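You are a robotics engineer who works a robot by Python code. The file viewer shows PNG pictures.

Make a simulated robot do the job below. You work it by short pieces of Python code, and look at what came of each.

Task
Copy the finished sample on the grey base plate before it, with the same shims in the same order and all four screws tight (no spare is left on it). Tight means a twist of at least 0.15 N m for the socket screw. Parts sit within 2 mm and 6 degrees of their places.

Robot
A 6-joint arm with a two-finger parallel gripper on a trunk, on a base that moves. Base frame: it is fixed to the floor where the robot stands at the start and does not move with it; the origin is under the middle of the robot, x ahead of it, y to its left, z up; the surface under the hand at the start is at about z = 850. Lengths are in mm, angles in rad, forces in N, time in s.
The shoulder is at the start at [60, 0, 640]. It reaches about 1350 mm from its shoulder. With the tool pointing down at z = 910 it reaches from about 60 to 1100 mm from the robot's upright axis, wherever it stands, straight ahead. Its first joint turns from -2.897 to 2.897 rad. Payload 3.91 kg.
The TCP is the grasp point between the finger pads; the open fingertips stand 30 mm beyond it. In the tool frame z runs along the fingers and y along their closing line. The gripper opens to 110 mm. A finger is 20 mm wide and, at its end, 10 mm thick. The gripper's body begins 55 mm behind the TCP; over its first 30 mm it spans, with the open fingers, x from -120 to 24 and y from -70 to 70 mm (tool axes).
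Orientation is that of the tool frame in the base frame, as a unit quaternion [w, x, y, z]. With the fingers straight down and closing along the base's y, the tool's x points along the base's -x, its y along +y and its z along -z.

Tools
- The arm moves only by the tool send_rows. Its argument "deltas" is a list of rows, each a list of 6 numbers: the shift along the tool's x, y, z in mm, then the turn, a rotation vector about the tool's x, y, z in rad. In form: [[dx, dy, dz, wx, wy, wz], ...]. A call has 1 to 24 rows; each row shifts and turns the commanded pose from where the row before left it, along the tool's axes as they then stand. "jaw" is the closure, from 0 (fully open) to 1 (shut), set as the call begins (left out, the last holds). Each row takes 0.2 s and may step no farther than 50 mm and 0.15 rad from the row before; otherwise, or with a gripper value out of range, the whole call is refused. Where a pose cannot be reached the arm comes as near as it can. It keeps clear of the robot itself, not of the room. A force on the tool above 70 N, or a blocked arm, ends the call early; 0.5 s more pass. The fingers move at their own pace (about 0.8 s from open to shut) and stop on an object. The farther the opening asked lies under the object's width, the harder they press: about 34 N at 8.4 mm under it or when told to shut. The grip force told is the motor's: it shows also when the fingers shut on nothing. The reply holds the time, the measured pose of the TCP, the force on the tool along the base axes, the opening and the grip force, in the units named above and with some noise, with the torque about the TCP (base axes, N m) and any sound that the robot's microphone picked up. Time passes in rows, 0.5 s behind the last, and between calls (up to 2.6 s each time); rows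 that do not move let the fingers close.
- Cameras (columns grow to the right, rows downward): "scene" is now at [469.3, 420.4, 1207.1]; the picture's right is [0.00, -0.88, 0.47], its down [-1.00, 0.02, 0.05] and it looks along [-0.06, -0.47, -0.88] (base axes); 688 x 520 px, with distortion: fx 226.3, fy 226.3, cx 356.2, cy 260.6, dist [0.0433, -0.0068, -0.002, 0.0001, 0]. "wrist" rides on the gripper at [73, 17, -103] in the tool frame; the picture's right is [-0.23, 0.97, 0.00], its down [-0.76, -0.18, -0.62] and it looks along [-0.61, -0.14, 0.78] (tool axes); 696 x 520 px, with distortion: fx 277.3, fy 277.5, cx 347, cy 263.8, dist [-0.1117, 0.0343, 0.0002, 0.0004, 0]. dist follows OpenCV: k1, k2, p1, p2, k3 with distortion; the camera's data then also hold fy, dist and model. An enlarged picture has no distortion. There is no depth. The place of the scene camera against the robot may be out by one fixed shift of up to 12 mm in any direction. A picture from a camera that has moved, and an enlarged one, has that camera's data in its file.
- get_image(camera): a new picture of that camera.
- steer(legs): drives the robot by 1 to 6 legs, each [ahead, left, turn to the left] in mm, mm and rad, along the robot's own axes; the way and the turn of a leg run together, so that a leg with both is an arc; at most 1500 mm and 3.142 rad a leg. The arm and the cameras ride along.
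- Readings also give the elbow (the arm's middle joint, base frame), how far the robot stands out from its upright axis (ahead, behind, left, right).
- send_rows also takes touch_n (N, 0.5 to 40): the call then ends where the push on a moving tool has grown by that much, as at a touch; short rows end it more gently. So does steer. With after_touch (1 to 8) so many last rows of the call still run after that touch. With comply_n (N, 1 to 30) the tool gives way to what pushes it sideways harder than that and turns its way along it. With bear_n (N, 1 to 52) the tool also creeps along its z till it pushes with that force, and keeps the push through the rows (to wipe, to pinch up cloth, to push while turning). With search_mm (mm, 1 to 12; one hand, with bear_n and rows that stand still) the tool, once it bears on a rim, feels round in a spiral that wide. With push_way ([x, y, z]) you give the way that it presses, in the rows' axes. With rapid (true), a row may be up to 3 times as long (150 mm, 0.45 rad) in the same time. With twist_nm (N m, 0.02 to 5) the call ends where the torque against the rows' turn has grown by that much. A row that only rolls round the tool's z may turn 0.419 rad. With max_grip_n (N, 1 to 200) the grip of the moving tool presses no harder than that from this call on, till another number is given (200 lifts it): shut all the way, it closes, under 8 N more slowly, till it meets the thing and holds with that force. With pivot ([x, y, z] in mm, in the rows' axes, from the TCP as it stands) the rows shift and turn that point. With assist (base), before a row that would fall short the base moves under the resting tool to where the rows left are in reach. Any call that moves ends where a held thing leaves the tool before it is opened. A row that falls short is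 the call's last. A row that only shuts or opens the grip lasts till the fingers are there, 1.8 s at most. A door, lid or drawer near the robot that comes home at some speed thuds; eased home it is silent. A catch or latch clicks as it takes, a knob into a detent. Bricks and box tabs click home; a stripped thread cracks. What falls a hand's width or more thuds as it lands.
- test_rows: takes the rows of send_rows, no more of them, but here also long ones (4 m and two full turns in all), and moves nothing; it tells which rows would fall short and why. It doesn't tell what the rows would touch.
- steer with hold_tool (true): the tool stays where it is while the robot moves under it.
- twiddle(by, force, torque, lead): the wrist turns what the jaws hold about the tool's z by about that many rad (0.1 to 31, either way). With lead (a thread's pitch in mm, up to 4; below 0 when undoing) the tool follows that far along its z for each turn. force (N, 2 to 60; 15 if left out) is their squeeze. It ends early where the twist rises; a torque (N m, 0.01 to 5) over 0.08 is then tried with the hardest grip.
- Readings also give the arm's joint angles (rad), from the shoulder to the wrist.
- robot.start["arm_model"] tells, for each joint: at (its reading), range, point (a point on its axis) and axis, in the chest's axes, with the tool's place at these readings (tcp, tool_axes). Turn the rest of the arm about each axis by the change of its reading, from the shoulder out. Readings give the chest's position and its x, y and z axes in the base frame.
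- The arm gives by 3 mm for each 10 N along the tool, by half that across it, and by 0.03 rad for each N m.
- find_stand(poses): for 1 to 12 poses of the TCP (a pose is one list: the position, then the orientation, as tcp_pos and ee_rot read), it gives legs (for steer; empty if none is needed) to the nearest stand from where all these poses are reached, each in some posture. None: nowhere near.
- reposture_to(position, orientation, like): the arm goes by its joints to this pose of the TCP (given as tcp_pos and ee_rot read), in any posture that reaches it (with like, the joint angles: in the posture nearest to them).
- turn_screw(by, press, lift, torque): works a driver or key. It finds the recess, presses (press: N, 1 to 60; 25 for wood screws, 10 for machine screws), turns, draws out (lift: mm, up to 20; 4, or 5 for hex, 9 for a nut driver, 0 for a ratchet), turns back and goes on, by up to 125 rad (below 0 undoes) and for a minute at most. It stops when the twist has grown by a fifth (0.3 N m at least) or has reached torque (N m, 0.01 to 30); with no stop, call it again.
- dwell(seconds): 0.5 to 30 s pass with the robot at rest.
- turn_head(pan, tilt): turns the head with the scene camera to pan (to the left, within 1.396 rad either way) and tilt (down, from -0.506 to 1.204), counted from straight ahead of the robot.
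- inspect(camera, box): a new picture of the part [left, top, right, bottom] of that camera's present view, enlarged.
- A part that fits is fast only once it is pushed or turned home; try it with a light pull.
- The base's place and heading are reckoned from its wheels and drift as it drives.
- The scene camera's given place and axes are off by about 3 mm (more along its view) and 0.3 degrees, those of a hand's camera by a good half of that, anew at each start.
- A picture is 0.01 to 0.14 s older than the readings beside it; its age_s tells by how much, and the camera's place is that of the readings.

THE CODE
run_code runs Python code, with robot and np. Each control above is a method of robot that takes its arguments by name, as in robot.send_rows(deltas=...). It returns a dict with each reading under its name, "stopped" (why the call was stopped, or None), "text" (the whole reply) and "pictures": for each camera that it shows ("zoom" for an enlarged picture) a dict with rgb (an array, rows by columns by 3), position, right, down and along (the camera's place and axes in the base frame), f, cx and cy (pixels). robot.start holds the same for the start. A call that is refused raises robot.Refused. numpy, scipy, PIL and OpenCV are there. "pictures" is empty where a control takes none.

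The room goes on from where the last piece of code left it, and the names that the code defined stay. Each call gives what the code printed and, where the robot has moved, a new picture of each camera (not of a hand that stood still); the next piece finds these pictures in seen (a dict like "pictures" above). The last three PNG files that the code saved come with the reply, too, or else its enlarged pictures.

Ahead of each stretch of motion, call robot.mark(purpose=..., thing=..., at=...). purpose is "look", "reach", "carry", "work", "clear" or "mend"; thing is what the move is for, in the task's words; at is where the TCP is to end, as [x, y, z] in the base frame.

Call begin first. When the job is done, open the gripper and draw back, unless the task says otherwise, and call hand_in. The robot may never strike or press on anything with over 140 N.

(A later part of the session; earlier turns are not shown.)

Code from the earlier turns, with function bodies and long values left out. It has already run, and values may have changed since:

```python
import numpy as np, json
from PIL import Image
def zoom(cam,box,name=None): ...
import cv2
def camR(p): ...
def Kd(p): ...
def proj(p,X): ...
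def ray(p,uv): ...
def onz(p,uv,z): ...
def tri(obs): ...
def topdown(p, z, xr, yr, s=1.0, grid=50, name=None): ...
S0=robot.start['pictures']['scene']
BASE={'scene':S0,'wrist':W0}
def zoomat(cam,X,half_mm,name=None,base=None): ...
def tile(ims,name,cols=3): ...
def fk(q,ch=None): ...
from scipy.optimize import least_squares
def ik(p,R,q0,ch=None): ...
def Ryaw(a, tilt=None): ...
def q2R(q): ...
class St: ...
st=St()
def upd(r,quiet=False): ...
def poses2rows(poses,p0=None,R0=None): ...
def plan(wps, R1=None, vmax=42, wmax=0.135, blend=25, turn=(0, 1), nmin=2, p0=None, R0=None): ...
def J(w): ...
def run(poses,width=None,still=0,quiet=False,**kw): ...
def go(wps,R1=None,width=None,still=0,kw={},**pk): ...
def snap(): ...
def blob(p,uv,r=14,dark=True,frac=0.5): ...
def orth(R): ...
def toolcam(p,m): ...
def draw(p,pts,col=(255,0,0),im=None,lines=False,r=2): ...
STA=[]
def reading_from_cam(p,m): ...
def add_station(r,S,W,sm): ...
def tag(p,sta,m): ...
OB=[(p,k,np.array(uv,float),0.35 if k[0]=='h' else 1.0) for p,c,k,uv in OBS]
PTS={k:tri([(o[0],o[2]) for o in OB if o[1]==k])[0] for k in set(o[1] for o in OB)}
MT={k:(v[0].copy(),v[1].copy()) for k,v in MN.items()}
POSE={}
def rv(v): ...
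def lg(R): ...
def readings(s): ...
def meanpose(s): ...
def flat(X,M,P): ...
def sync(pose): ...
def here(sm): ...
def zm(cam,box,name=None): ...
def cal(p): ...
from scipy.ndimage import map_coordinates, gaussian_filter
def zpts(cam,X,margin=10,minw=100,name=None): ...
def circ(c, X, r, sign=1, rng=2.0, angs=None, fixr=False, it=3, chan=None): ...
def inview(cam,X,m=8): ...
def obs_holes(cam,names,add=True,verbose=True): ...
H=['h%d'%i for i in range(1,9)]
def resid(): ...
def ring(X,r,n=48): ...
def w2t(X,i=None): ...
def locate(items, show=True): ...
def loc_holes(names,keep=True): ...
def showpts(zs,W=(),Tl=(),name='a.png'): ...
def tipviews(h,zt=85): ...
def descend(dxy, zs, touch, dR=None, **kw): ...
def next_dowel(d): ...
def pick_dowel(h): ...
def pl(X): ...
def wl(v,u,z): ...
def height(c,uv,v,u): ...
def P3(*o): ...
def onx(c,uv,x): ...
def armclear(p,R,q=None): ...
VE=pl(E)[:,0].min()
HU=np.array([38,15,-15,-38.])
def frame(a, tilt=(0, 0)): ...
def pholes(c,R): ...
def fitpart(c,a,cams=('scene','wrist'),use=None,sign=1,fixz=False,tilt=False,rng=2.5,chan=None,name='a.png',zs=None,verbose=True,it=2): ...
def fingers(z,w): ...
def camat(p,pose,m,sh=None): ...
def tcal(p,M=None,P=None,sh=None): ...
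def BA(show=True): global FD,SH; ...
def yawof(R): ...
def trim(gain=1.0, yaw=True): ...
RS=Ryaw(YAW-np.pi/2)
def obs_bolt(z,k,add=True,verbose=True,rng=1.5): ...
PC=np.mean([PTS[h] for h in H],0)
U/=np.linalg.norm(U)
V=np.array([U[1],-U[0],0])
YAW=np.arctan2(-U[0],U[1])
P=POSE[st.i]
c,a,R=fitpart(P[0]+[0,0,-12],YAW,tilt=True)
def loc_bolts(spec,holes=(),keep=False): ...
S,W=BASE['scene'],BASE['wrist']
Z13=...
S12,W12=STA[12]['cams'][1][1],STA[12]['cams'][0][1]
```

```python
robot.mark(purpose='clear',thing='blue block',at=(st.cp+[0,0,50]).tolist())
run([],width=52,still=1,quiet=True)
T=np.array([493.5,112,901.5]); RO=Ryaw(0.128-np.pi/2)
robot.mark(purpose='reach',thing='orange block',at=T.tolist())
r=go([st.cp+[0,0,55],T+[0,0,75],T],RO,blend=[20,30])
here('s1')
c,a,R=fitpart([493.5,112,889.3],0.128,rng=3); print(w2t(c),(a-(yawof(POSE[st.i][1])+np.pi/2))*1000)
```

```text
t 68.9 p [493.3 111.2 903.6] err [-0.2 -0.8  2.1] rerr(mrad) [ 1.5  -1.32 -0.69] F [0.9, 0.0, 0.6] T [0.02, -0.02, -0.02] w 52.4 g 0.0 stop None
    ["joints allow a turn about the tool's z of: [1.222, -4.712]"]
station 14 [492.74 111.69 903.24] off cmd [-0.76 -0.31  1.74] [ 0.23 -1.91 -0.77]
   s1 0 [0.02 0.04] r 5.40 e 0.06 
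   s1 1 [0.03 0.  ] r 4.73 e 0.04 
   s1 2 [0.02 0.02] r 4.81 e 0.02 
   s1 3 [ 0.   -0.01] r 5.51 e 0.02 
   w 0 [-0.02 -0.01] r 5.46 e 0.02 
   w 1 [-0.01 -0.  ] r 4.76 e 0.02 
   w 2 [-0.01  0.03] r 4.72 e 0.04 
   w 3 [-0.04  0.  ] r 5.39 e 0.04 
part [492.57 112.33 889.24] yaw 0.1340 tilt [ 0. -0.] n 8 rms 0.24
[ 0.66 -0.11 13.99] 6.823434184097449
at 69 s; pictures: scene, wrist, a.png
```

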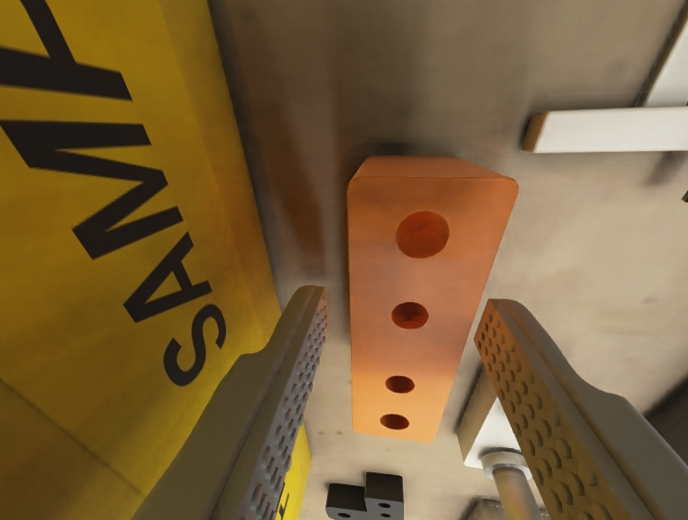

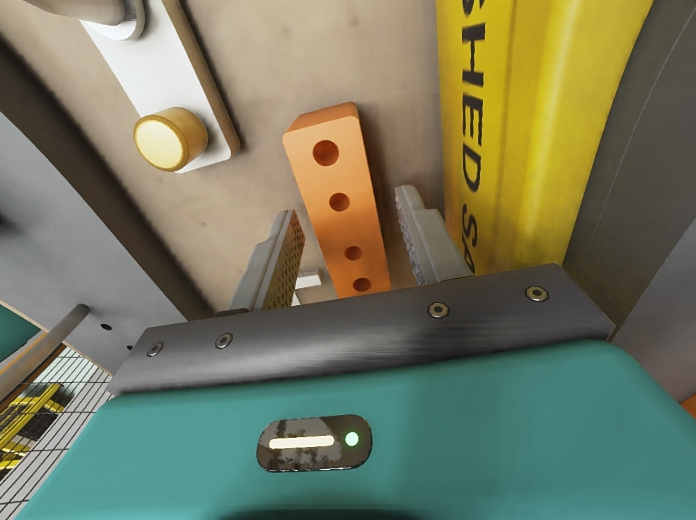

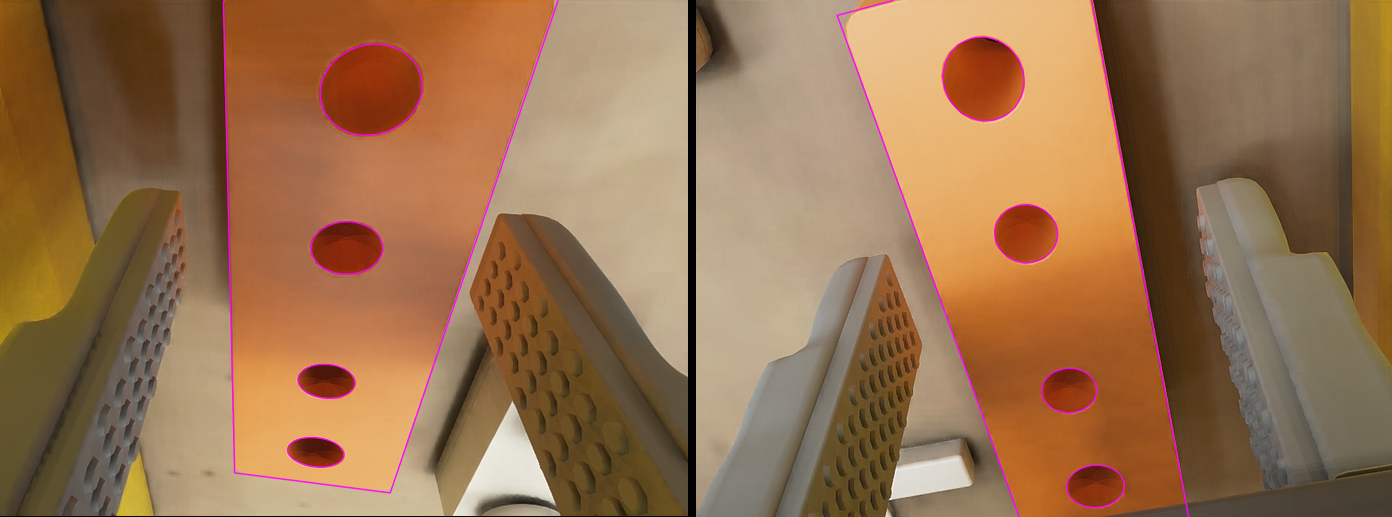

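```python
r=run([],width=0,still=2)
assert 26<r['width']<34
RS=Ryaw(YAW-np.pi/2-.002); T=wl(0,-80,1010)
robot.mark(purpose='carry',thing='orange block',at=wl(0,-80,929).tolist())
r=go([st.cp+[0,0,55],wl(130,-40,1022),T+[0,0,12],T],RS,blend=[30,50,12])
here('s1')
obs_bolt(zpts('scene',[PTS['br']],20),'br',add=False) if inview('scene',PTS['br']) else print('br not in view')
```

```text
t 69.6 p [493.3 111.2 903.6] err [-0.2 -0.8  2.1] rerr(mrad) [ 1.5  -1.32 -0.69] F [0.3, 0.5, -0.1] T [0.17, 0.0, 0.02] w 31.2 g 34.7 stop None
    ['mean force: [0.39, -0.37, 0.54]', "joints allow a turn about the tool's z of: [1.222, -4.712]"]
t 72.3 p [ 290.8   18.7 1011.3] err [ 0.03 -0.36  1.3 ] rerr(mrad) [-0.   -0.    4.13] F [0.0, -0.3, 0.0] T [-0.02, 0.0, 0.02] w 0.2 g 23.5 stop stopped in row 10: the held thing left the tool; the commanded pose is now the measured one
    ["joints allow a turn about the tool's z of: [1.396, -4.538]", 'heard: thud', 'stopped in row 10: the held thing left the tool; the commanded pose is now the measured one']
station 15 [ 290.35   19.   1011.51] off cmd [-0.45  0.3   0.21] [-0.27 -1.14  3.99]
15 s1 br [-1.87  0.5   0.  ] r 2.95 e 0.02
at 72 s; pictures: scene, wrist, 184_zoom.png
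```

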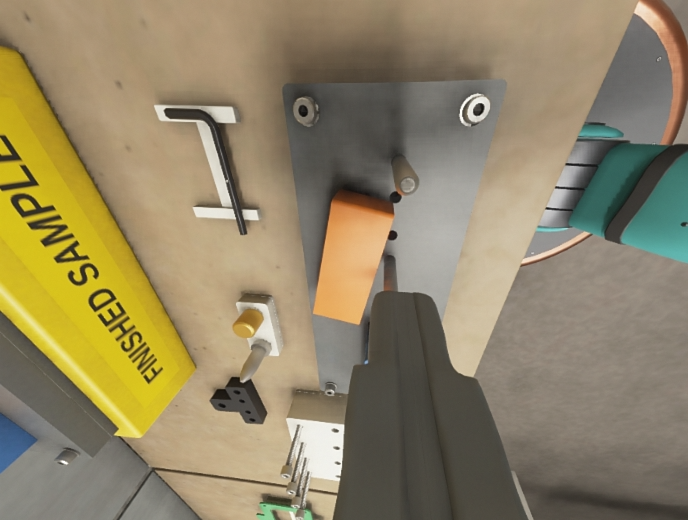

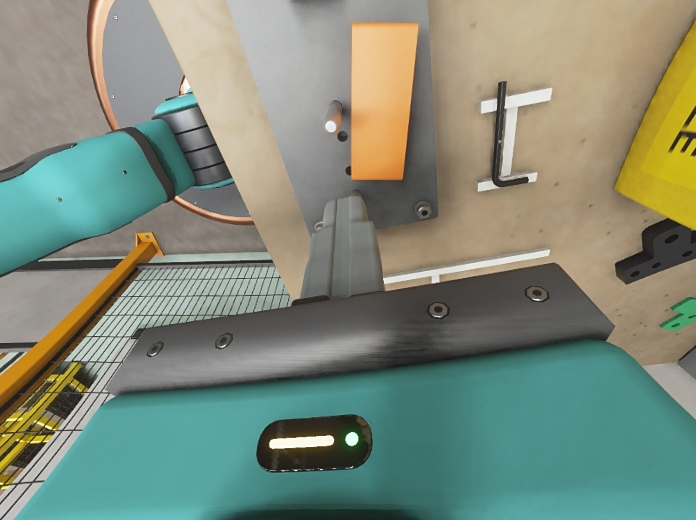

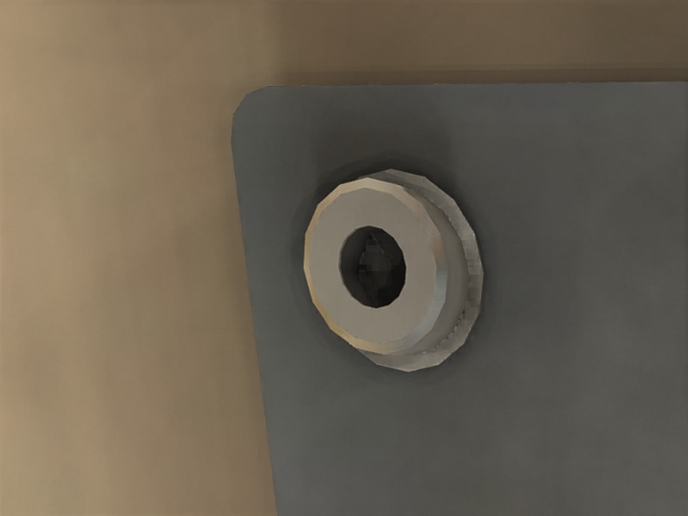

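```python
print(r['text'])
n0=len(OB)
for cam,k in (('scene','br'),('scene','fr'),('wrist','br'),('scene','bl')):
    z=zpts(cam,[PTS[k]],20); obs_bolt(z,k,rng=2.6)
obs_holes('scene',['h6'])
za=zm('scene',[270,140,450,340],'b.png'); zb=zm('wrist',[290,10,450,200],'c.png')
BA(); print(pl(PTS['br']),pl(PTS['fr']))
Image.fromarray(za['rgb']).save('b.png'); Image.fromarray(zb['rgb']).save('c.png')
```

```text
time_s: 72.3
tcp_pos: [290.8, 18.7, 1011.3]
ee_rot: [0.0, 0.658, 0.753, 0.0]
ft_force: [0.0, -0.3, 0.0]
wrist_torque: [-0.02, 0.0, 0.02]
width: 0.2
grasp_force: 23.5
joint angles: [-0.084, -0.632, 0.0, 2.155, -0.002, 1.616, 1.52]
elbow: [-253.7, -25.0, 1146.6]
joints allow a turn about the tool's z of: [1.396, -4.538]
robot x, y, heading: [-0.8, 1.4, -0.002]
stands out: [350.0, 335.0, 305.0, 305.0]
chest position: [60.8, -0.1, 640.6]
chest axes: [[1.0, 0.0, -0.0001], [0.0, 1.0, 0.0001], [0.0001, -0.0001, 1.0]]
head pan, tilt: [0.117, 0.522]
heard: thud
stopped in row 10: the held thing left the tool; the commanded pose is now the measured one
15 s1 br [-1.87  0.5   0.  ] r 2.95 e 0.02
15 s1 fr [-1.28  0.58  0.  ] r 2.96 e 0.02
15 w br [-1.82  1.22  0.  ] r 2.85 e 0.05
15 s1 bl [-1.3 -0.7  0. ] r 2.92 e 0.04
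scene h6 [-1.16  0.02  0.  ] r 4.34 e 0.02
code38:36: RuntimeWarning: invalid value encountered in sqrt
  C=np.sqrt(np.diag(np.linalg.inv(s.jac.T@s.jac))); print('cost',s.cost,'n',len(s.fun),'finger, shift',e,C[-6:])
cost 37.36911222055175 n 434 finger, shift [ 0.98 -0.13 -0.01 -2.08  0.26  4.82] [0.08 0.12 0.3  0.09 0.09 1.97]
w [-2.81 -1.3  -0.72 -0.69 -0.04  3.39] +- [0.23 0.13 0.4  0.59 1.34 0.96]
s0 [-1.46 -1.12  0.4  -4.87  0.01 -0.13] +- [0.23 0.18 1.93 0.63 1.47 1.01]
s1 [-1.83 -1.79  2.3  -4.35 -1.02  2.93] +- [0.19 0.13 1.94 0.61 1.34 0.96]
sta 0 [ 0.14 -0.13  0.05 -0.29 -0.    0.13]
sta 1 [ 0.17  0.11 -0.23 -0.14 -0.21  0.24]
sta 2 [-0.12  0.17 -0.02 -0.42 -0.05  0.09]
sta 3 [-0.19  0.75 -0.11  0.05 -0.1   0.06]
sta 4 [-0.33 -0.27  0.13  0.51  0.17 -0.31]
sta 6 [-0.35 -0.06 -0.32 -0.72  0.15 -0.09]
sta 8 [-0.13 -0.21 -0.18  0.86  0.09  0.2 ]
sta 10 [-0.5   0.39  0.17 -0.53  0.12  0.15]
sta 11 [ 0.    0.    0.   -0.    0.02 -0.  ]
sta 12 [ 0.75 -0.56  0.42 -0.1  -0.34  0.12]
sta 15 [ 0.87 -0.08  0.09  0.08 -0.28 -0.36]
[  59.84 -145.7     8.37] [ -12.   -140.94   99.27]
at 72 s; pictures: b.png, c.png
```

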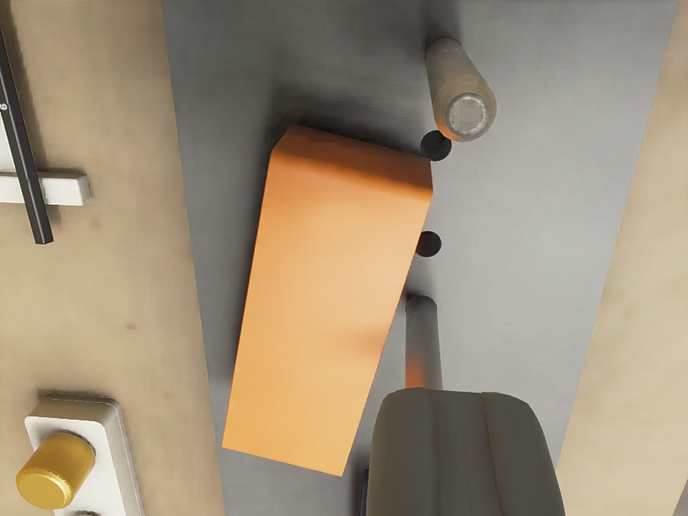

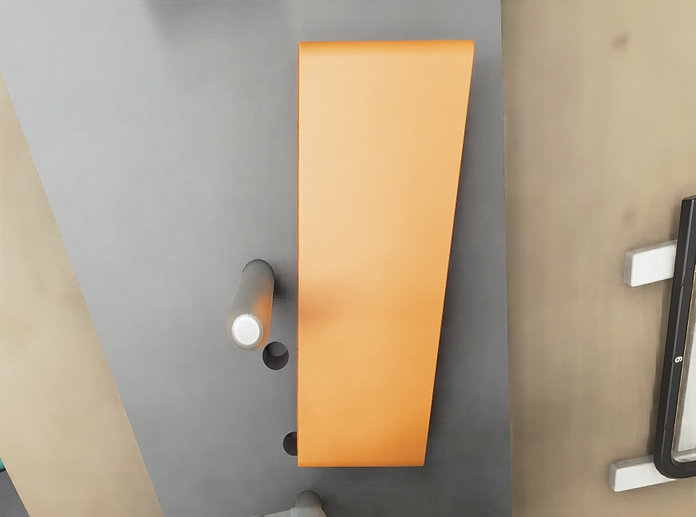

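```python
OB[:]=[o for o in OB if o[1]!='fr']
PC=np.mean([PTS[h] for h in H],0); U=PTS['h1']-PTS['h8']; U[2]=0; U/=np.linalg.norm(U); V=np.array([U[1],-U[0],0]); YAW=np.arctan2(-U[0],U[1]); RD=Ryaw(YAW); ZP=PC[2]
PTS['fr']=wl(-40,-146,ZP+9.5); PTS['br']=wl(60,-146,ZP+9.5); print(PC,YAW)
print(pl(onz(cal(za),[(222,447),(343,476),(433,197),(273,152)],ZP+31.5)),pl(onz(cal(za),[(291,126),(430,158)],ZP+1.5)))
print(pl(onz(cal(zb),[(299,41),(474,41),(424,466),(299,466)],ZP+30.5)))
def boxedges(c,R,h):
    C=np.array([[a,b,d] for a in(-1,1) for b in(-1,1) for d in(-1,1)])*h; E=[(i,j) for i in range(8) for j in range(i) if (C[i]!=C[j]).sum()==1]
    return [c+C[[i,j]]@R.T for i,j in E]
Q=onz(cal(zb),[(299,41),(474,41),(424,466),(299,466)],ZP+30.5); cO=Q.mean(0); cO[2]=ZP+16; d=Q[0]+Q[1]-Q[2]-Q[3]; aO=np.arctan2(-d[0],d[1]); print(cO,pl(cO),aO,aO-YAW)
ims=[]
for z in(za,zb):
    im=None
    for e in boxedges(cO,frame(aO),np.array([19.5,50,16])): im=draw(cal(z),e,im=im,lines=True,col=(0,0,255))
    ims.append(im)
tile(ims,'a.png',2)
print('dowel top',pl(onz(cal(za),(466,113),947.5)),pl(onz(cal(zb),(245,330),947.5)))
# room behind the robot
Sb=STA[8]['cams'][1][1]; im=None
for x in(-300,-500,-700):
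    im=draw(cal(Sb),[[x,y,1000] for y in np.arange(-400,401,50)],im=im,lines=True); im=draw(cal(Sb),[[x,y,0] for y in np.arange(-600,601,50)],im=im,lines=True,col=(0,255,0))
for x in(-1000,-1500): im=draw(cal(Sb),[[x,y,0] for y in np.arange(-600,601,50)],im=im,lines=True,col=(0,255,255))
Image.fromarray(cv2.resize(im,None,fx=1.6,fy=1.6)).save('b.png')
```

```text
[280.01  98.42 875.42] 0.13207105787919438
[[  60.87   -4.83   31.5 ]
 [  21.8     3.3    31.5 ]
 [   1.41  -90.72   31.5 ]
 [  39.72 -100.11   31.5 ]] [[ 40.75 -99.44   1.5 ]
 [  1.38 -91.81   1.5 ]]
[[ 22.81   5.85  30.5 ]
 [ 61.44  -2.95  30.5 ]
 [ 40.7  -99.61  30.5 ]
 [  1.97 -90.82  30.5 ]]
[317.64  56.12 891.42] [ 31.73 -46.88  16.  ] -0.07976903958952557 -0.21184009746871996
dowel top [   0.05 -118.3    72.08] [ -0.33 -41.2   72.08]
at 72 s; pictures: a.png, b.png
```

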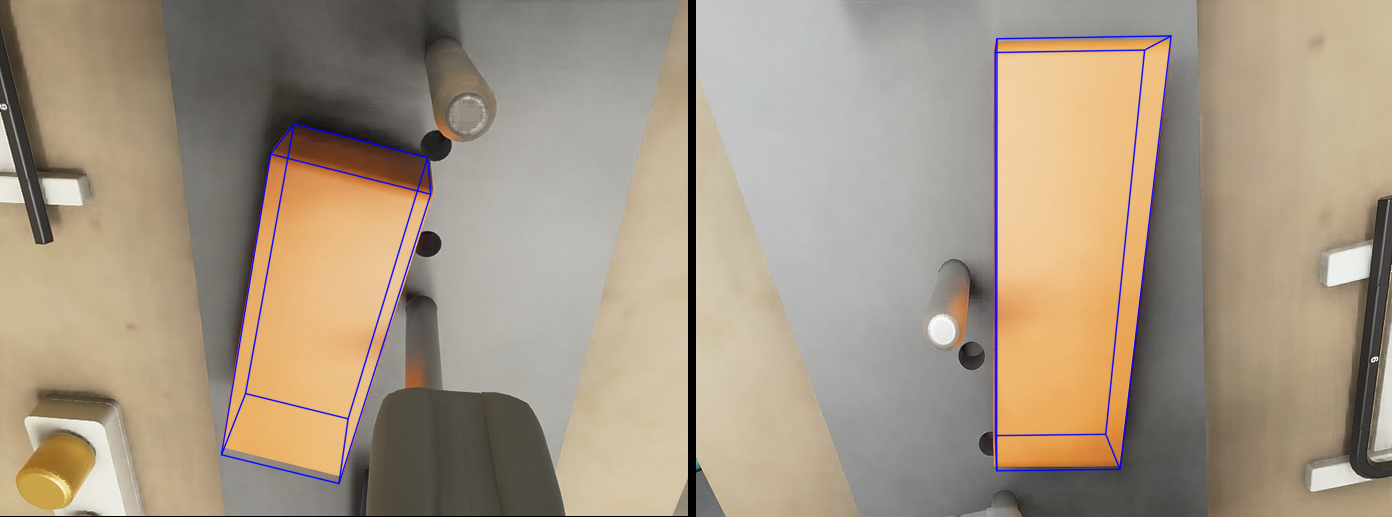

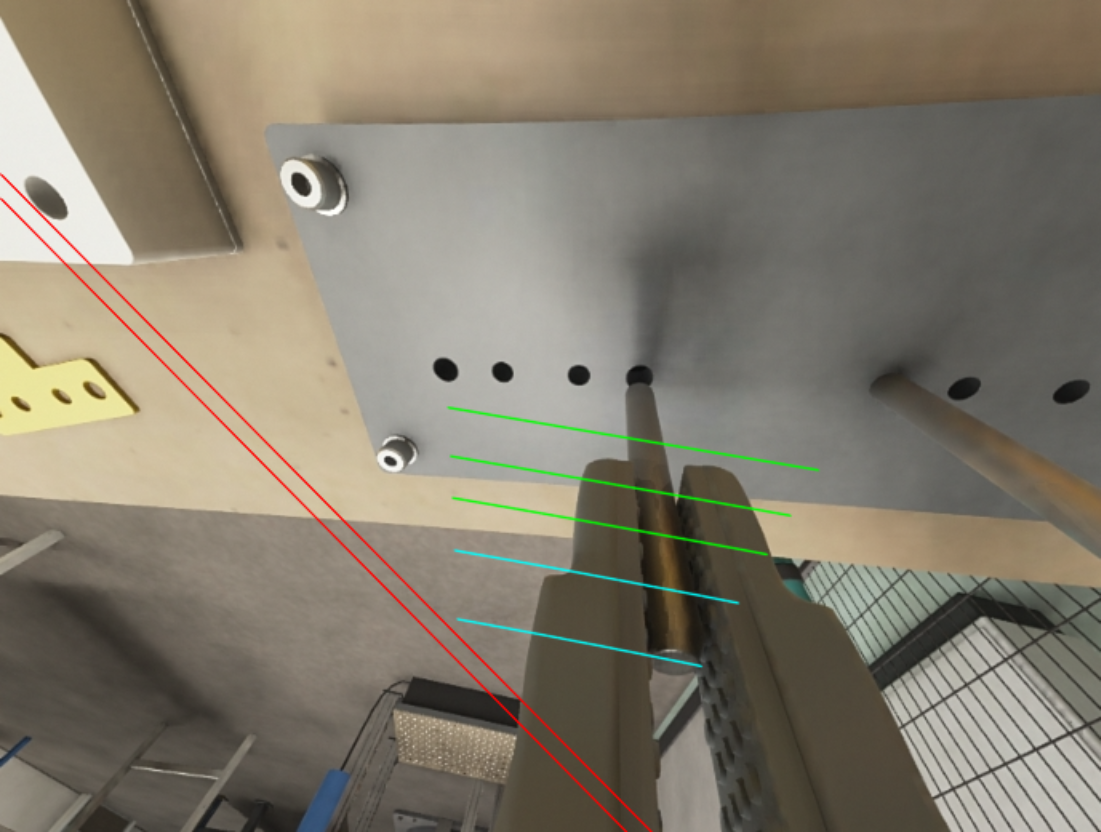

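```python
S,W=BASE['scene'],BASE['wrist']
print('post foot',onz(cal(W),[(147,246),(140,232),(0,262),(200,256),(130,268),(250,258)],0))
print('post foot S0',onz(cal(S0),[(397,430),(548,150),(688,130)],0))
print([ (l[0]['stands out'][0],l[0]['stands out'][2],l[0]['tcp_pos'][:2]) for l in st.log[2:7]])
def Rt(yaw,th): return Ryaw(yaw)@rv([0,-th,0])   # th>0: fingers point away from the camera side, camera goes low
print(Rt(0,.7))
def segd(P0,P1,X):
    d=P1-P0; t=np.clip((X-P0)@d/(d@d),0,1); return np.linalg.norm(P0+t*d-X)
SAMP=[wl(384,80,1075),wl(384,-80,1052)]+[wl(340,u,1040) for u in(-130,-118,-95,-65,-42,42,65,95,118,130)]
def check(p,R,b=(0,0),q=None):
    ch=(np.array([60.6+b[0],b[1],640.3]),np.eye(3)); p=np.array(p,float)
    w=p-205*R[:,2]; az=np.arctan2(w[1]-b[1],w[0]-60-b[0]); q0=np.array([-az,-.2,0,2,0,1.4,(az-yawof(R)+np.pi)%(2*np.pi)-np.pi]) if q is None else q
    q,e=ik(p,R,q0,ch); P=fk(q,ch)[2]
    ts=np.linspace(0,1,60)[:,None]; A=P[1]*(1-ts)+P[3]*ts; dv=VE-pl(A)[:,0]; dz=np.maximum(0,np.maximum(A[:,2]-850,810-A[:,2]))
    return 'q %s e %.1f table %.0f forearm-sample %.0f elbow %s'%(np.round(q,2),e,np.hypot(dv,dz).min(),min(segd(P[3],P[5],X) for X in SAMP),P[3].round())
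for b in[(0,0),(-110,0),(-110,-100),(-90,-150)]:
    print(b)
    for n,p,R in[('pick',(330,55,908),Rt(-.08,-.61)),('place',wl(-17,-80,907),Rt(YAW,.96)),('red2',(782,15,880),Ryaw(-1.5)),('yel',(627,-298,880),Ryaw(0)),('pale',(198,452,880),Ryaw(0)),('scr',(335,484,960),Ryaw(0)),('st',wl(0,-80,950),Ryaw(0))]:
        print('  ',n,check(p,R,b))
```

```text
post foot [[ -802.84  -583.79     0.  ]
 [ -793.73  -499.21     0.  ]
 [-1729.    -604.05     0.  ]
 [ -539.99  -673.8      0.  ]
 [ -989.2   -714.73     0.  ]
 [ -276.96  -711.53     0.  ]]
post foot S0 [[ -794.67  -562.06     0.  ]
 [ 1455.01 -2444.73     0.  ]
 [ 2837.43 -7894.81     0.  ]]
[(435.0, 394.0, [305.6, 328.9]), (425.0, 305.0, [295.1, -18.4]), (408.0, 305.0, [295.1, -18.3]), (410.0, 305.0, [296.1, -17.2]), (410.0, 305.0, [296.5, -17.1])]
[[-0.76  0.    0.64]
 [ 0.    1.    0.  ]
 [-0.64  0.   -0.76]]
(0, 0)
   pick q [-0.12 -0.31  0.    2.23  0.12  1.82  0.2 ] e 0.0 table 148 forearm-sample 185 elbow [ -79.  -19. 1219.]
   place q [ 0.07 -1.07  0.    2.62  0.27  0.66 -0.34] e 0.0 table 203 forearm-sample 525 elbow [-437.   35.  966.]
   red2 q [-0.02  0.24  0.    1.63 -0.    1.27  1.52] e 0.0 table 40 forearm-sample 76 elbow [ 246.    2. 1205.]
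   yel q [ 0.48  0.11  0.    1.81 -0.    1.23 -0.48] e 0.0 table 79 forearm-sample 291 elbow [ 156.  -53. 1225.]
   pale q [-1.27 -0.17  0.    2.1   0.    1.21  1.27] e 0.0 table 118 forearm-sample 441 elbow [  42.  -53. 1233.]
   scr q [-1.05 -0.05  0.    1.84  0.    1.36  1.05] e 0.0 table 109 forearm-sample 360 elbow [  65.   11. 1235.]
   st q [-0.09 -0.64  0.    2.28 -0.    1.51  0.09] e 0.0 table 184 forearm-sample 359 elbow [-256.  -30. 1144.]
(-110, 0)
   pick q [-0.09 -0.12  0.    2.07  0.1   1.79  0.17] e 0.0 table 228 forearm-sample 185 elbow [ -76.   -4. 1235.]
   place q [ 0.02 -0.78  0.    2.57  0.31  0.43 -0.37] e 0.0 table 278 forearm-sample 525 elbow [-438.    7. 1092.]
   red2 q [-0.02  0.43  0.    1.36 -0.    1.35  1.52] e 0.0 table 92 forearm-sample 65 elbow [ 238.    4. 1161.]
   yel q [ 0.41  0.27  0.    1.6  -0.    1.28 -0.41] e 0.0 table 149 forearm-sample 297 elbow [ 135.  -83. 1200.]
   pale q [-1.07 -0.09  0.    2.03  0.    1.21  1.07] e 0.0 table 223 forearm-sample 443 elbow [ -57.  -11. 1235.]
   scr q [-0.9   0.05  0.    1.73  0.    1.37  0.9 ] e 0.0 table 201 forearm-sample 362 elbow [  -5.   57. 1231.]
   st q [-0.06 -0.43  0.    2.17 -0.    1.41  0.06] e 0.0 table 265 forearm-sample 359 elbow [-256.  -14. 1199.]
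(-110, -100)
   pick q [-0.29 -0.09  0.    2.04  0.21  1.77  0.35] e 0.0 table 236 forearm-sample 185 elbow [ -57. -103. 1236.]
   place q [-0.55 -0.72  0.    2.54 -0.73  0.52  0.91] e 0.0 table 288 forearm-sample 525 elbow [-355. -286. 1117.]
   red2 q [-0.14  0.45  0.    1.34 -0.    1.36  1.64] e 0.0 table 99 forearm-sample 67 elbow [ 243.  -61. 1157.]
   yel q [ 0.28  0.22  0.    1.67 -0.    1.26 -0.28] e 0.0 table 170 forearm-sample 308 elbow [ 113. -150. 1210.]
   pale q [-1.15  0.05  0.    1.87  0.    1.22  1.15] e 0.0 table 219 forearm-sample 443 elbow [ -20.  -31. 1231.]
   scr q [-0.99  0.19  0.    1.56  0.    1.39  0.99] e 0.0 table 194 forearm-sample 361 elbow [  34.   28. 1215.]
   st q [-0.34 -0.39  0.    2.14 -0.    1.39  0.34] e 0.0 table 274 forearm-sample 359 elbow [-225. -163. 1206.]
(-90, -150)
   pick q [-0.39 -0.09  0.    2.04  0.27  1.74  0.44] e 0.0 table 223 forearm-sample 185 elbow [ -39. -155. 1236.]
   place q [-0.81 -0.68  0.    2.53 -0.94  0.69  1.24] e 0.0 table 274 forearm-sample 525 elbow [-263. -396. 1130.]
   red2 q [-0.2   0.43  0.    1.37 -0.    1.35  1.7 ] e 0.0 table 93 forearm-sample 71 elbow [ 249.  -94. 1162.]
   yel q [ 0.22  0.16  0.    1.74 -0.    1.24 -0.22] e 0.0 table 168 forearm-sample 312 elbow [ 107. -183. 1219.]
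   pale q [-1.21  0.12  0.    1.8   0.    1.23  1.21] e 0.0 table 200 forearm-sample 443 elbow [   9.  -44. 1225.]
   scr q [-1.05  0.24  0.    1.49  0.    1.41  1.05] e 0.0 table 175 forearm-sample 359 elbow [  61.   10. 1206.]
   st q [-0.49 -0.39  0.    2.14 -0.    1.39  0.49] e 0.0 table 260 forearm-sample 359 elbow [-192. -237. 1207.]
at 72 s; pictures: none, as the robot has not moved
```

```python
for n,p,R in[('pick',(330,55,908),Rt(-.08,-.70)),('place',wl(-16,-80,909),Rt(YAW,.87)),('hov',wl(-16,-80,995),Rt(YAW,.87)),('red2',(782,15,880),Ryaw(-1.5))]:
    print('  ',n,check(p,R,(-130,-100)))
robot.mark(purpose='mend',thing='orange block',at=st.p.tolist())
r=robot.steer(legs=[[-130,-100,0]],hold_tool=True); upd(r); print(r['text'])
here('s1')
for cam,k in (('scene','br'),('scene','fr'),('wrist','br'),('scene','bl')):
    z=zpts(cam,[PTS[k]],25); print(cam,k,proj(cal(BASE[cam]),PTS[k]))
```

```text
pick q [-0.27 -0.03  0.    2.    0.23  1.83  0.33] e 0.0 table 243 forearm-sample 169 elbow [ -42.  -94. 1235.]
   place q [-0.47 -0.66  0.    2.49 -0.53  0.53  0.69] e 0.0 table 305 forearm-sample 513 elbow [-362. -251. 1138.]
   hov q [-0.47 -0.68  0.    2.34 -0.42  0.68  0.56] e 0.0 table 305 forearm-sample 520 elbow [-369. -255. 1132.]
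   red2 q [-0.14  0.48  0.    1.29 -0.    1.38  1.64] e 0.0 table 104 forearm-sample 64 elbow [ 241.  -59. 1145.]
t 76.4 p [ 290.4   18.7 1011.3] err [-0.4  0.   0. ] rerr(mrad) [-2.82 -0.18  4.13] F [-0.7, -0.4, 0.2] T [0.04, 0.01, -0.01] w 0.2 g 23.3 stop None
time_s: 76.4
tcp_pos: [290.4, 18.7, 1011.3]
ee_rot: [0.001, 0.658, 0.753, -0.001]
ft_force: [-0.7, -0.4, 0.2]
wrist_torque: [0.04, 0.01, -0.01]
width: 0.2
grasp_force: 23.3
joint angles: [-0.321, -0.367, 0.0, 2.005, -0.002, 1.501, 1.758]
elbow: [-231.8, -151.9, 1210.3]
robot x, y, heading: [-129.3, -101.9, -0.006]
stands out: [481.0, 305.0, 305.0, 305.0]
chest position: [-70.9, -98.8, 638.8]
chest axes: [[1.0, -0.0024, -0.0013], [0.0024, 1.0, -0.0001], [0.0013, 0.0001, 1.0]]
head pan, tilt: [0.117, 0.522]
station 16 [ 290.24   18.57 1011.93] off cmd [-0.56 -0.13  0.63] [-1.99 -1.05  2.7 ]
scene br [[300.94 111.44]]
scene fr [[476.31 109.85]]
wrist br [[425.85 212.74]]
scene bl [[328.54 393.19]]
at 76 s; pictures: scene, wrist, 197_zoom.png, 198_zoom.png, 199_zoom.png
```

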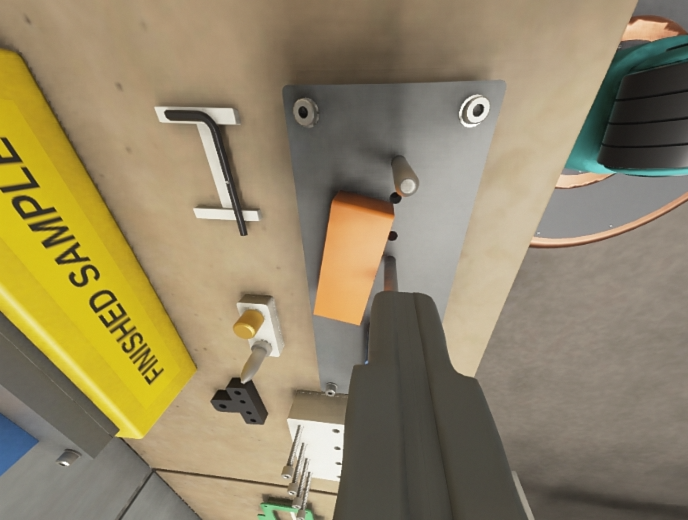

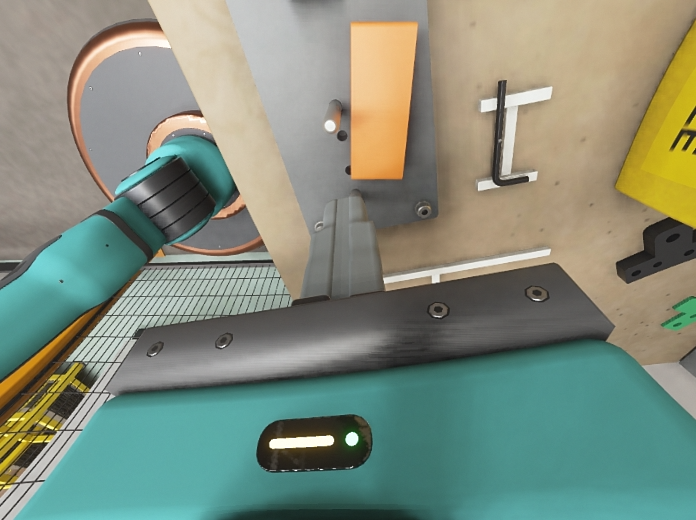

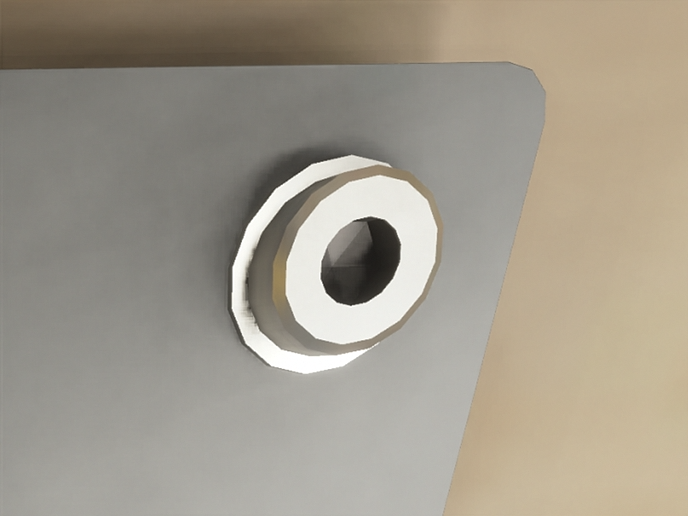

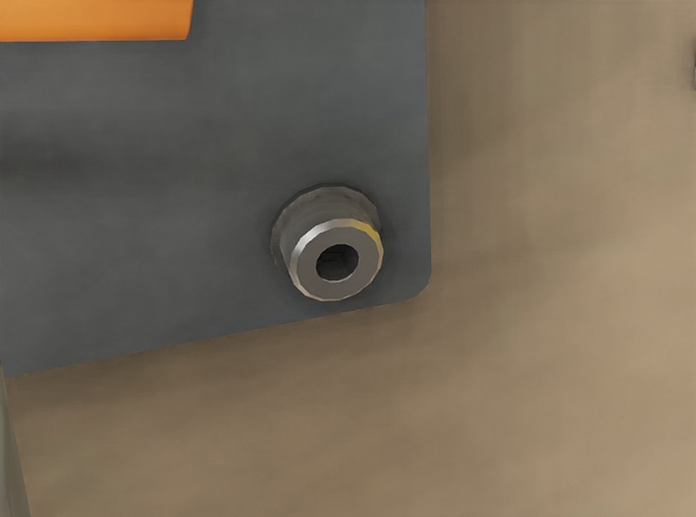

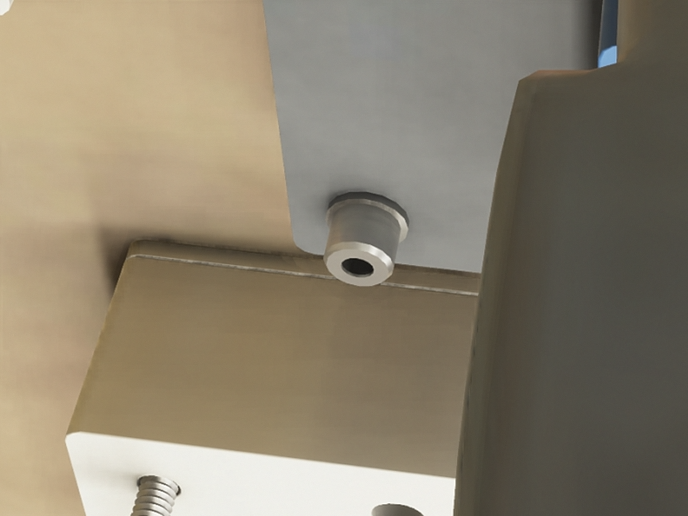

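```python
def find_bolt(cam,k):
    z=zpts(cam,[PTS[k]],25); c=cal(z); g=gaussian_filter(z['rgb'].astype(float).mean(2),1.5); best=None
    A=np.linspace(0,2*np.pi,24,endpoint=False); Uu=np.stack([np.cos(A),np.sin(A),0*A],1)
    D=np.array([[a,b,0] for a in np.arange(-5,5.1,.5) for b in np.arange(-5,5.1,.5)])
    def samp(r):
        uv=proj(c,(PTS[k]+D[:,None,:]+Uu[None]*r).reshape(-1,3)); return map_coordinates(g,[uv[:,1],uv[:,0]],order=1,mode='nearest').reshape(len(D),-1)
    sc=np.percentile(samp(4.0)-samp(2.1),20,axis=1); X,r_,e=circ(c,PTS[k]+D[sc.argmax()],2.9,1,1.0)
    return z,X,r_,e
def locate(items,show=True,sp=1.5,sr=1.2):
    i=st.i; p0=meanpose(STA[i])
    def f(x):
        P=(p0[0]+x[:3],rv(x[3:]/1000)@p0[1]); r=[x[:3]/np.array([sp,sp,.7]),x[3:]/np.array([sr,sr,2.5])]
        for p,X,uv,s in items: r.append((proj(camat(p,P,MT[p['m']]),X)[0]-uv)/s)
        return np.concatenate(r)
    s=least_squares(f,np.zeros(6)); s=least_squares(f,s.x,loss='soft_l1',f_scale=2); x=s.x; POSE[i]=(p0[0]+x[:3],rv(x[3:]/1000)@p0[1])
    if show: print('located',POSE[i][0],'vs readings',x,'off cmd',POSE[i][0]-st.cp,lg(POSE[i][1]@st.cR.T)*1000,'n',len(items),'rms',np.sqrt(np.mean(s.fun[6:]**2)).round(2))
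def loc(spec,extra=()):
    items=list(extra)
    for cam,k in spec:
        if not inview(cam,PTS[k],10): continue
        z,X,r_,e=find_bolt(cam,k); ok=e<.1 and abs(r_-2.9)<.3; print('  ',cam,k,(X-PTS[k])[:2],'%.2f %.2f'%(r_,e),'' if ok else 'REJ')
        if ok: items.append((z,PTS[k],proj(cal(z),X)[0],.6))
    locate(items)
loc([('scene','br'),('scene','fr'),('wrist','br'),('scene','bl')])
Image.fromarray(BASE['wrist']['rgb'][:8,:8]).save('a.png')
```

```text
scene br [-1.26  0.23] 2.96 0.00 
   scene fr [-0.99  0.1 ] 2.97 0.02 
   wrist br [-1.25  0.71] 2.87 0.05 
   scene bl [-1.73 -0.16] 2.92 0.04 
located [ 291.38   18.55 1012.31] vs readings [ 1.14 -0.01  0.38 -0.82 -0.72 -1.97] off cmd [ 0.58 -0.15  1.01] [-2.82 -1.77  0.73] n 4 rms 0.81
at 76 s; pictures: a.png
```

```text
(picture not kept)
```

```python
TH1=-0.70; R1=Rt(aO,TH1); off=np.array([-1.5,0,22.]); G=cO-R1@off; print(G,pl(G))
st.cR=rv([0,0,.002])@st.cR; st.cp=st.cp+[0,0,.5]
ps=plan([G+[0,0,100],G+[0,0,74]],R1,blend=20,turn=(0,.85))
t=robot.test_rows(deltas=poses2rows(ps)); print(t['text'])
robot.mark(purpose='mend',thing='orange block',at=G.tolist())
r=run(ps,width=110); print(r['stands out'],r['joint angles'])
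here('s1')
def showbox(c,R,h,name='a.png',m=12):
    E=boxedges(c,R,np.array(h)); zs=[zpts(cam,np.concatenate(E),m) for cam in('scene','wrist')]; ims=[]
    for z in zs:
        im=None
        for e in E: im=draw(cal(z),e,im=im,lines=True,col=(0,0,255))
        ims.append(im)
    tile(ims,name,2); return zs
zs=showbox(cO,frame(aO),[19.75,50,16])
```

```text
[330.63  55.08 909.21] [ 44.47 -49.62  33.79]
every row is in reach
t 80.2 p [330.2  54.9 983.3] err [-0.43 -0.18  0.09] rerr(mrad) [ 1.55  2.95 -3.82] F [-0.2, 0.0, 0.4] T [0.0, -0.03, 0.01] w 109.7 g 0.1 stop None
    ["joints allow a turn about the tool's z of: [1.92, -2.793]"]
[655.0, 305.0, 305.0, 305.0] [-0.267, -0.063, 0.0, 1.887, 0.243, 1.976, 0.368]
station 17 [330.31  55.19 983.35] off cmd [-0.32  0.11  0.13] [ 1.67  3.15 -4.82]
at 80 s; pictures: scene, wrist, a.png
```

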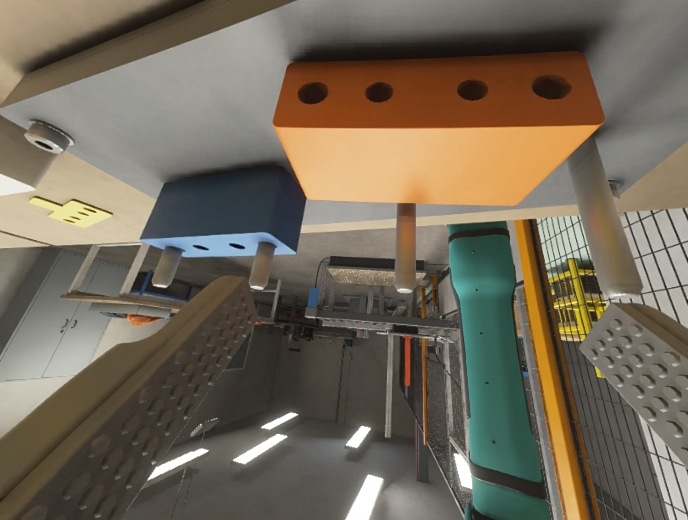

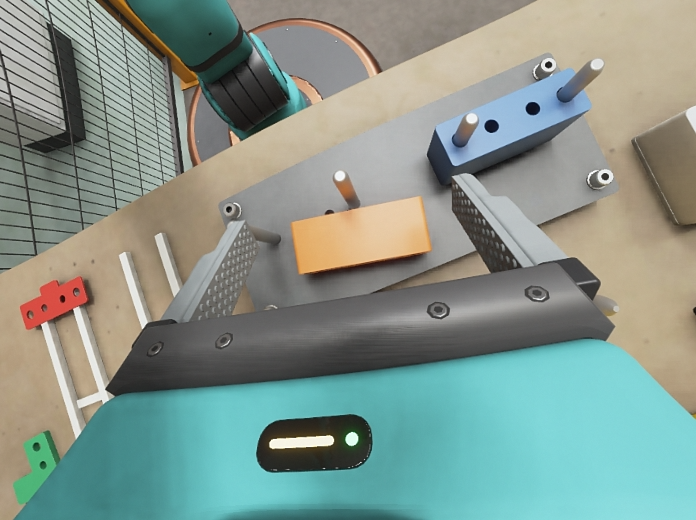

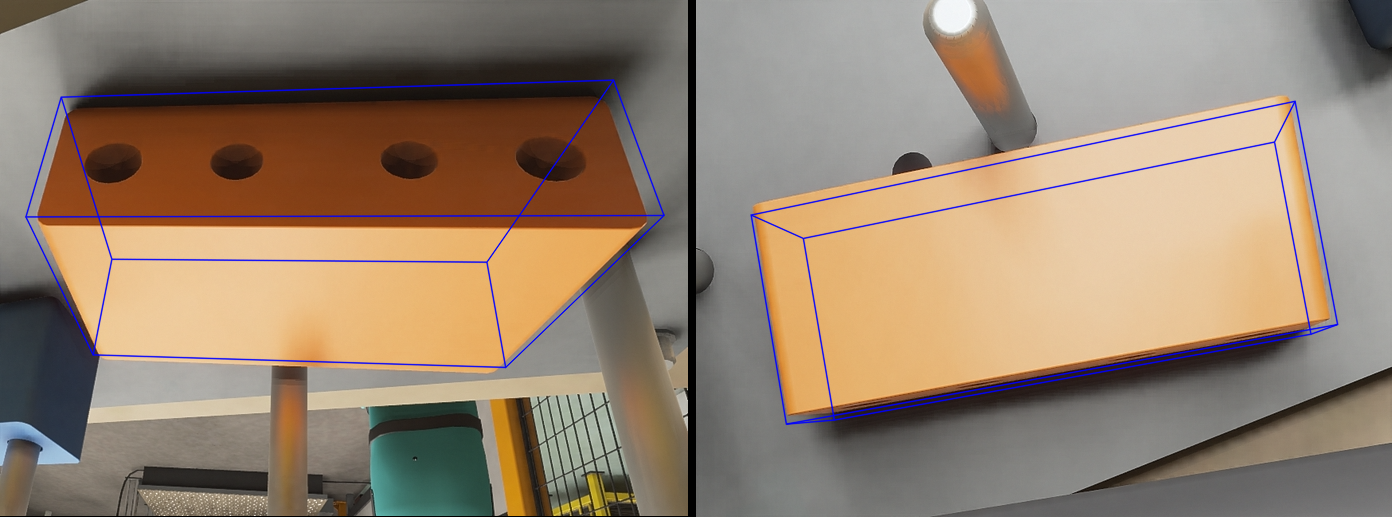

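```python
loc([('wrist','fl'),('wrist','bl'),('wrist','fr'),('scene','bl')])
def fitbox(c,R,h,obs,free=(0,1,5)):
    h=np.array(h)
    def mk(x):
        y=np.zeros(6); y[list(free)]=x; return c+y[:3],rv(y[3:]/1000)@R
    def f(x):
        cc,RR=mk(x); return np.concatenate([proj(cal(z),cc+RR@np.array(P))[0]-uv for z,P,uv in obs])
    s=least_squares(f,np.zeros(len(free))); print('fit',s.x,'res',s.fun); return mk(s.x)
zsS,zsW=zs
obs=[(zsS,(19.75,u,0),uv) for u,uv in zip(HU,[(113,162),(237,161),(409,160),(551,159)])]
c2,R2=fitbox(cO,frame(aO),[19.75,50,16],obs)
print(c2-cO); zs=showbox(c2,R2,[19.75,50,16])
```

```text
wrist fl [-1.72  0.51] 2.97 0.02 
   wrist bl [-1.59  0.79] 2.97 0.02 
   wrist fr [-1.44  0.44] 2.97 0.02 
   scene bl [-2.74  1.69] 3.00 0.02 
located [332.16  54.8  983.18] vs readings [ 1.85 -0.39 -0.16 -1.61  1.04 -2.34] off cmd [ 1.53 -0.28 -0.03] [ 0.06  4.18 -7.17] n 4 rms 4.61
fit [ -0.34  -0.78 -10.83] res [-0.16  0.05  0.12  0.14  0.58 -0.13 -0.52 -0.16]
[-0.34 -0.78  0.  ]
at 80 s; pictures: a.png
```

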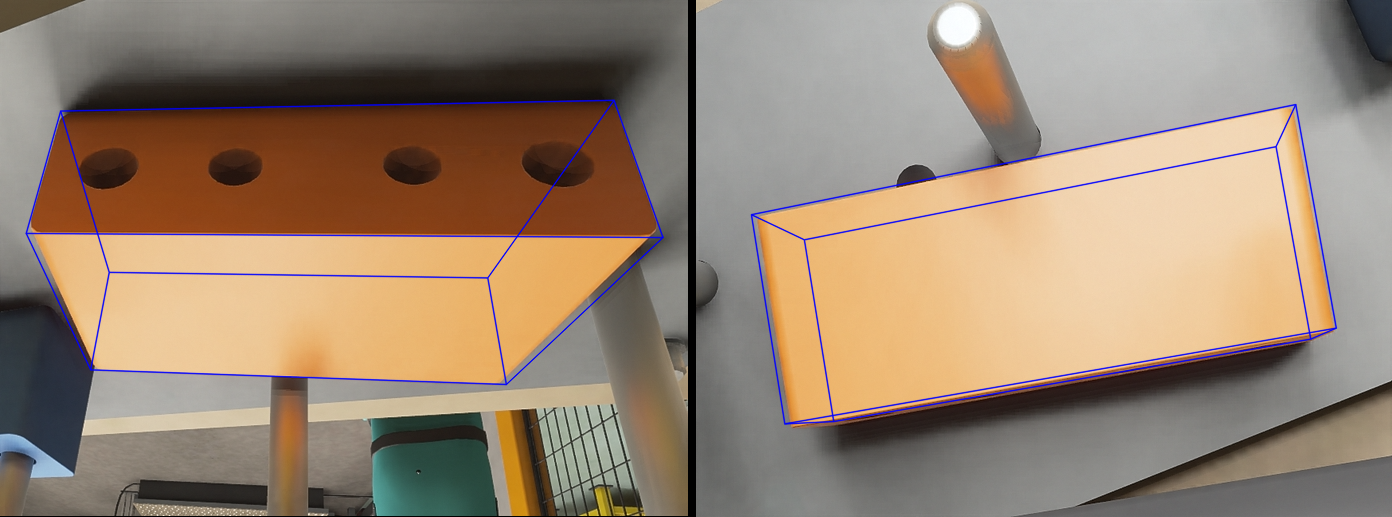

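```python
fa=zm('scene',[195,255,310,342]); fb=zm('scene',[550,280,665,367]); tile([fingers(fa,109.7),fingers(fb,109.7)],'a.png',2);
```

```text
at 80 s; pictures: a.png
```

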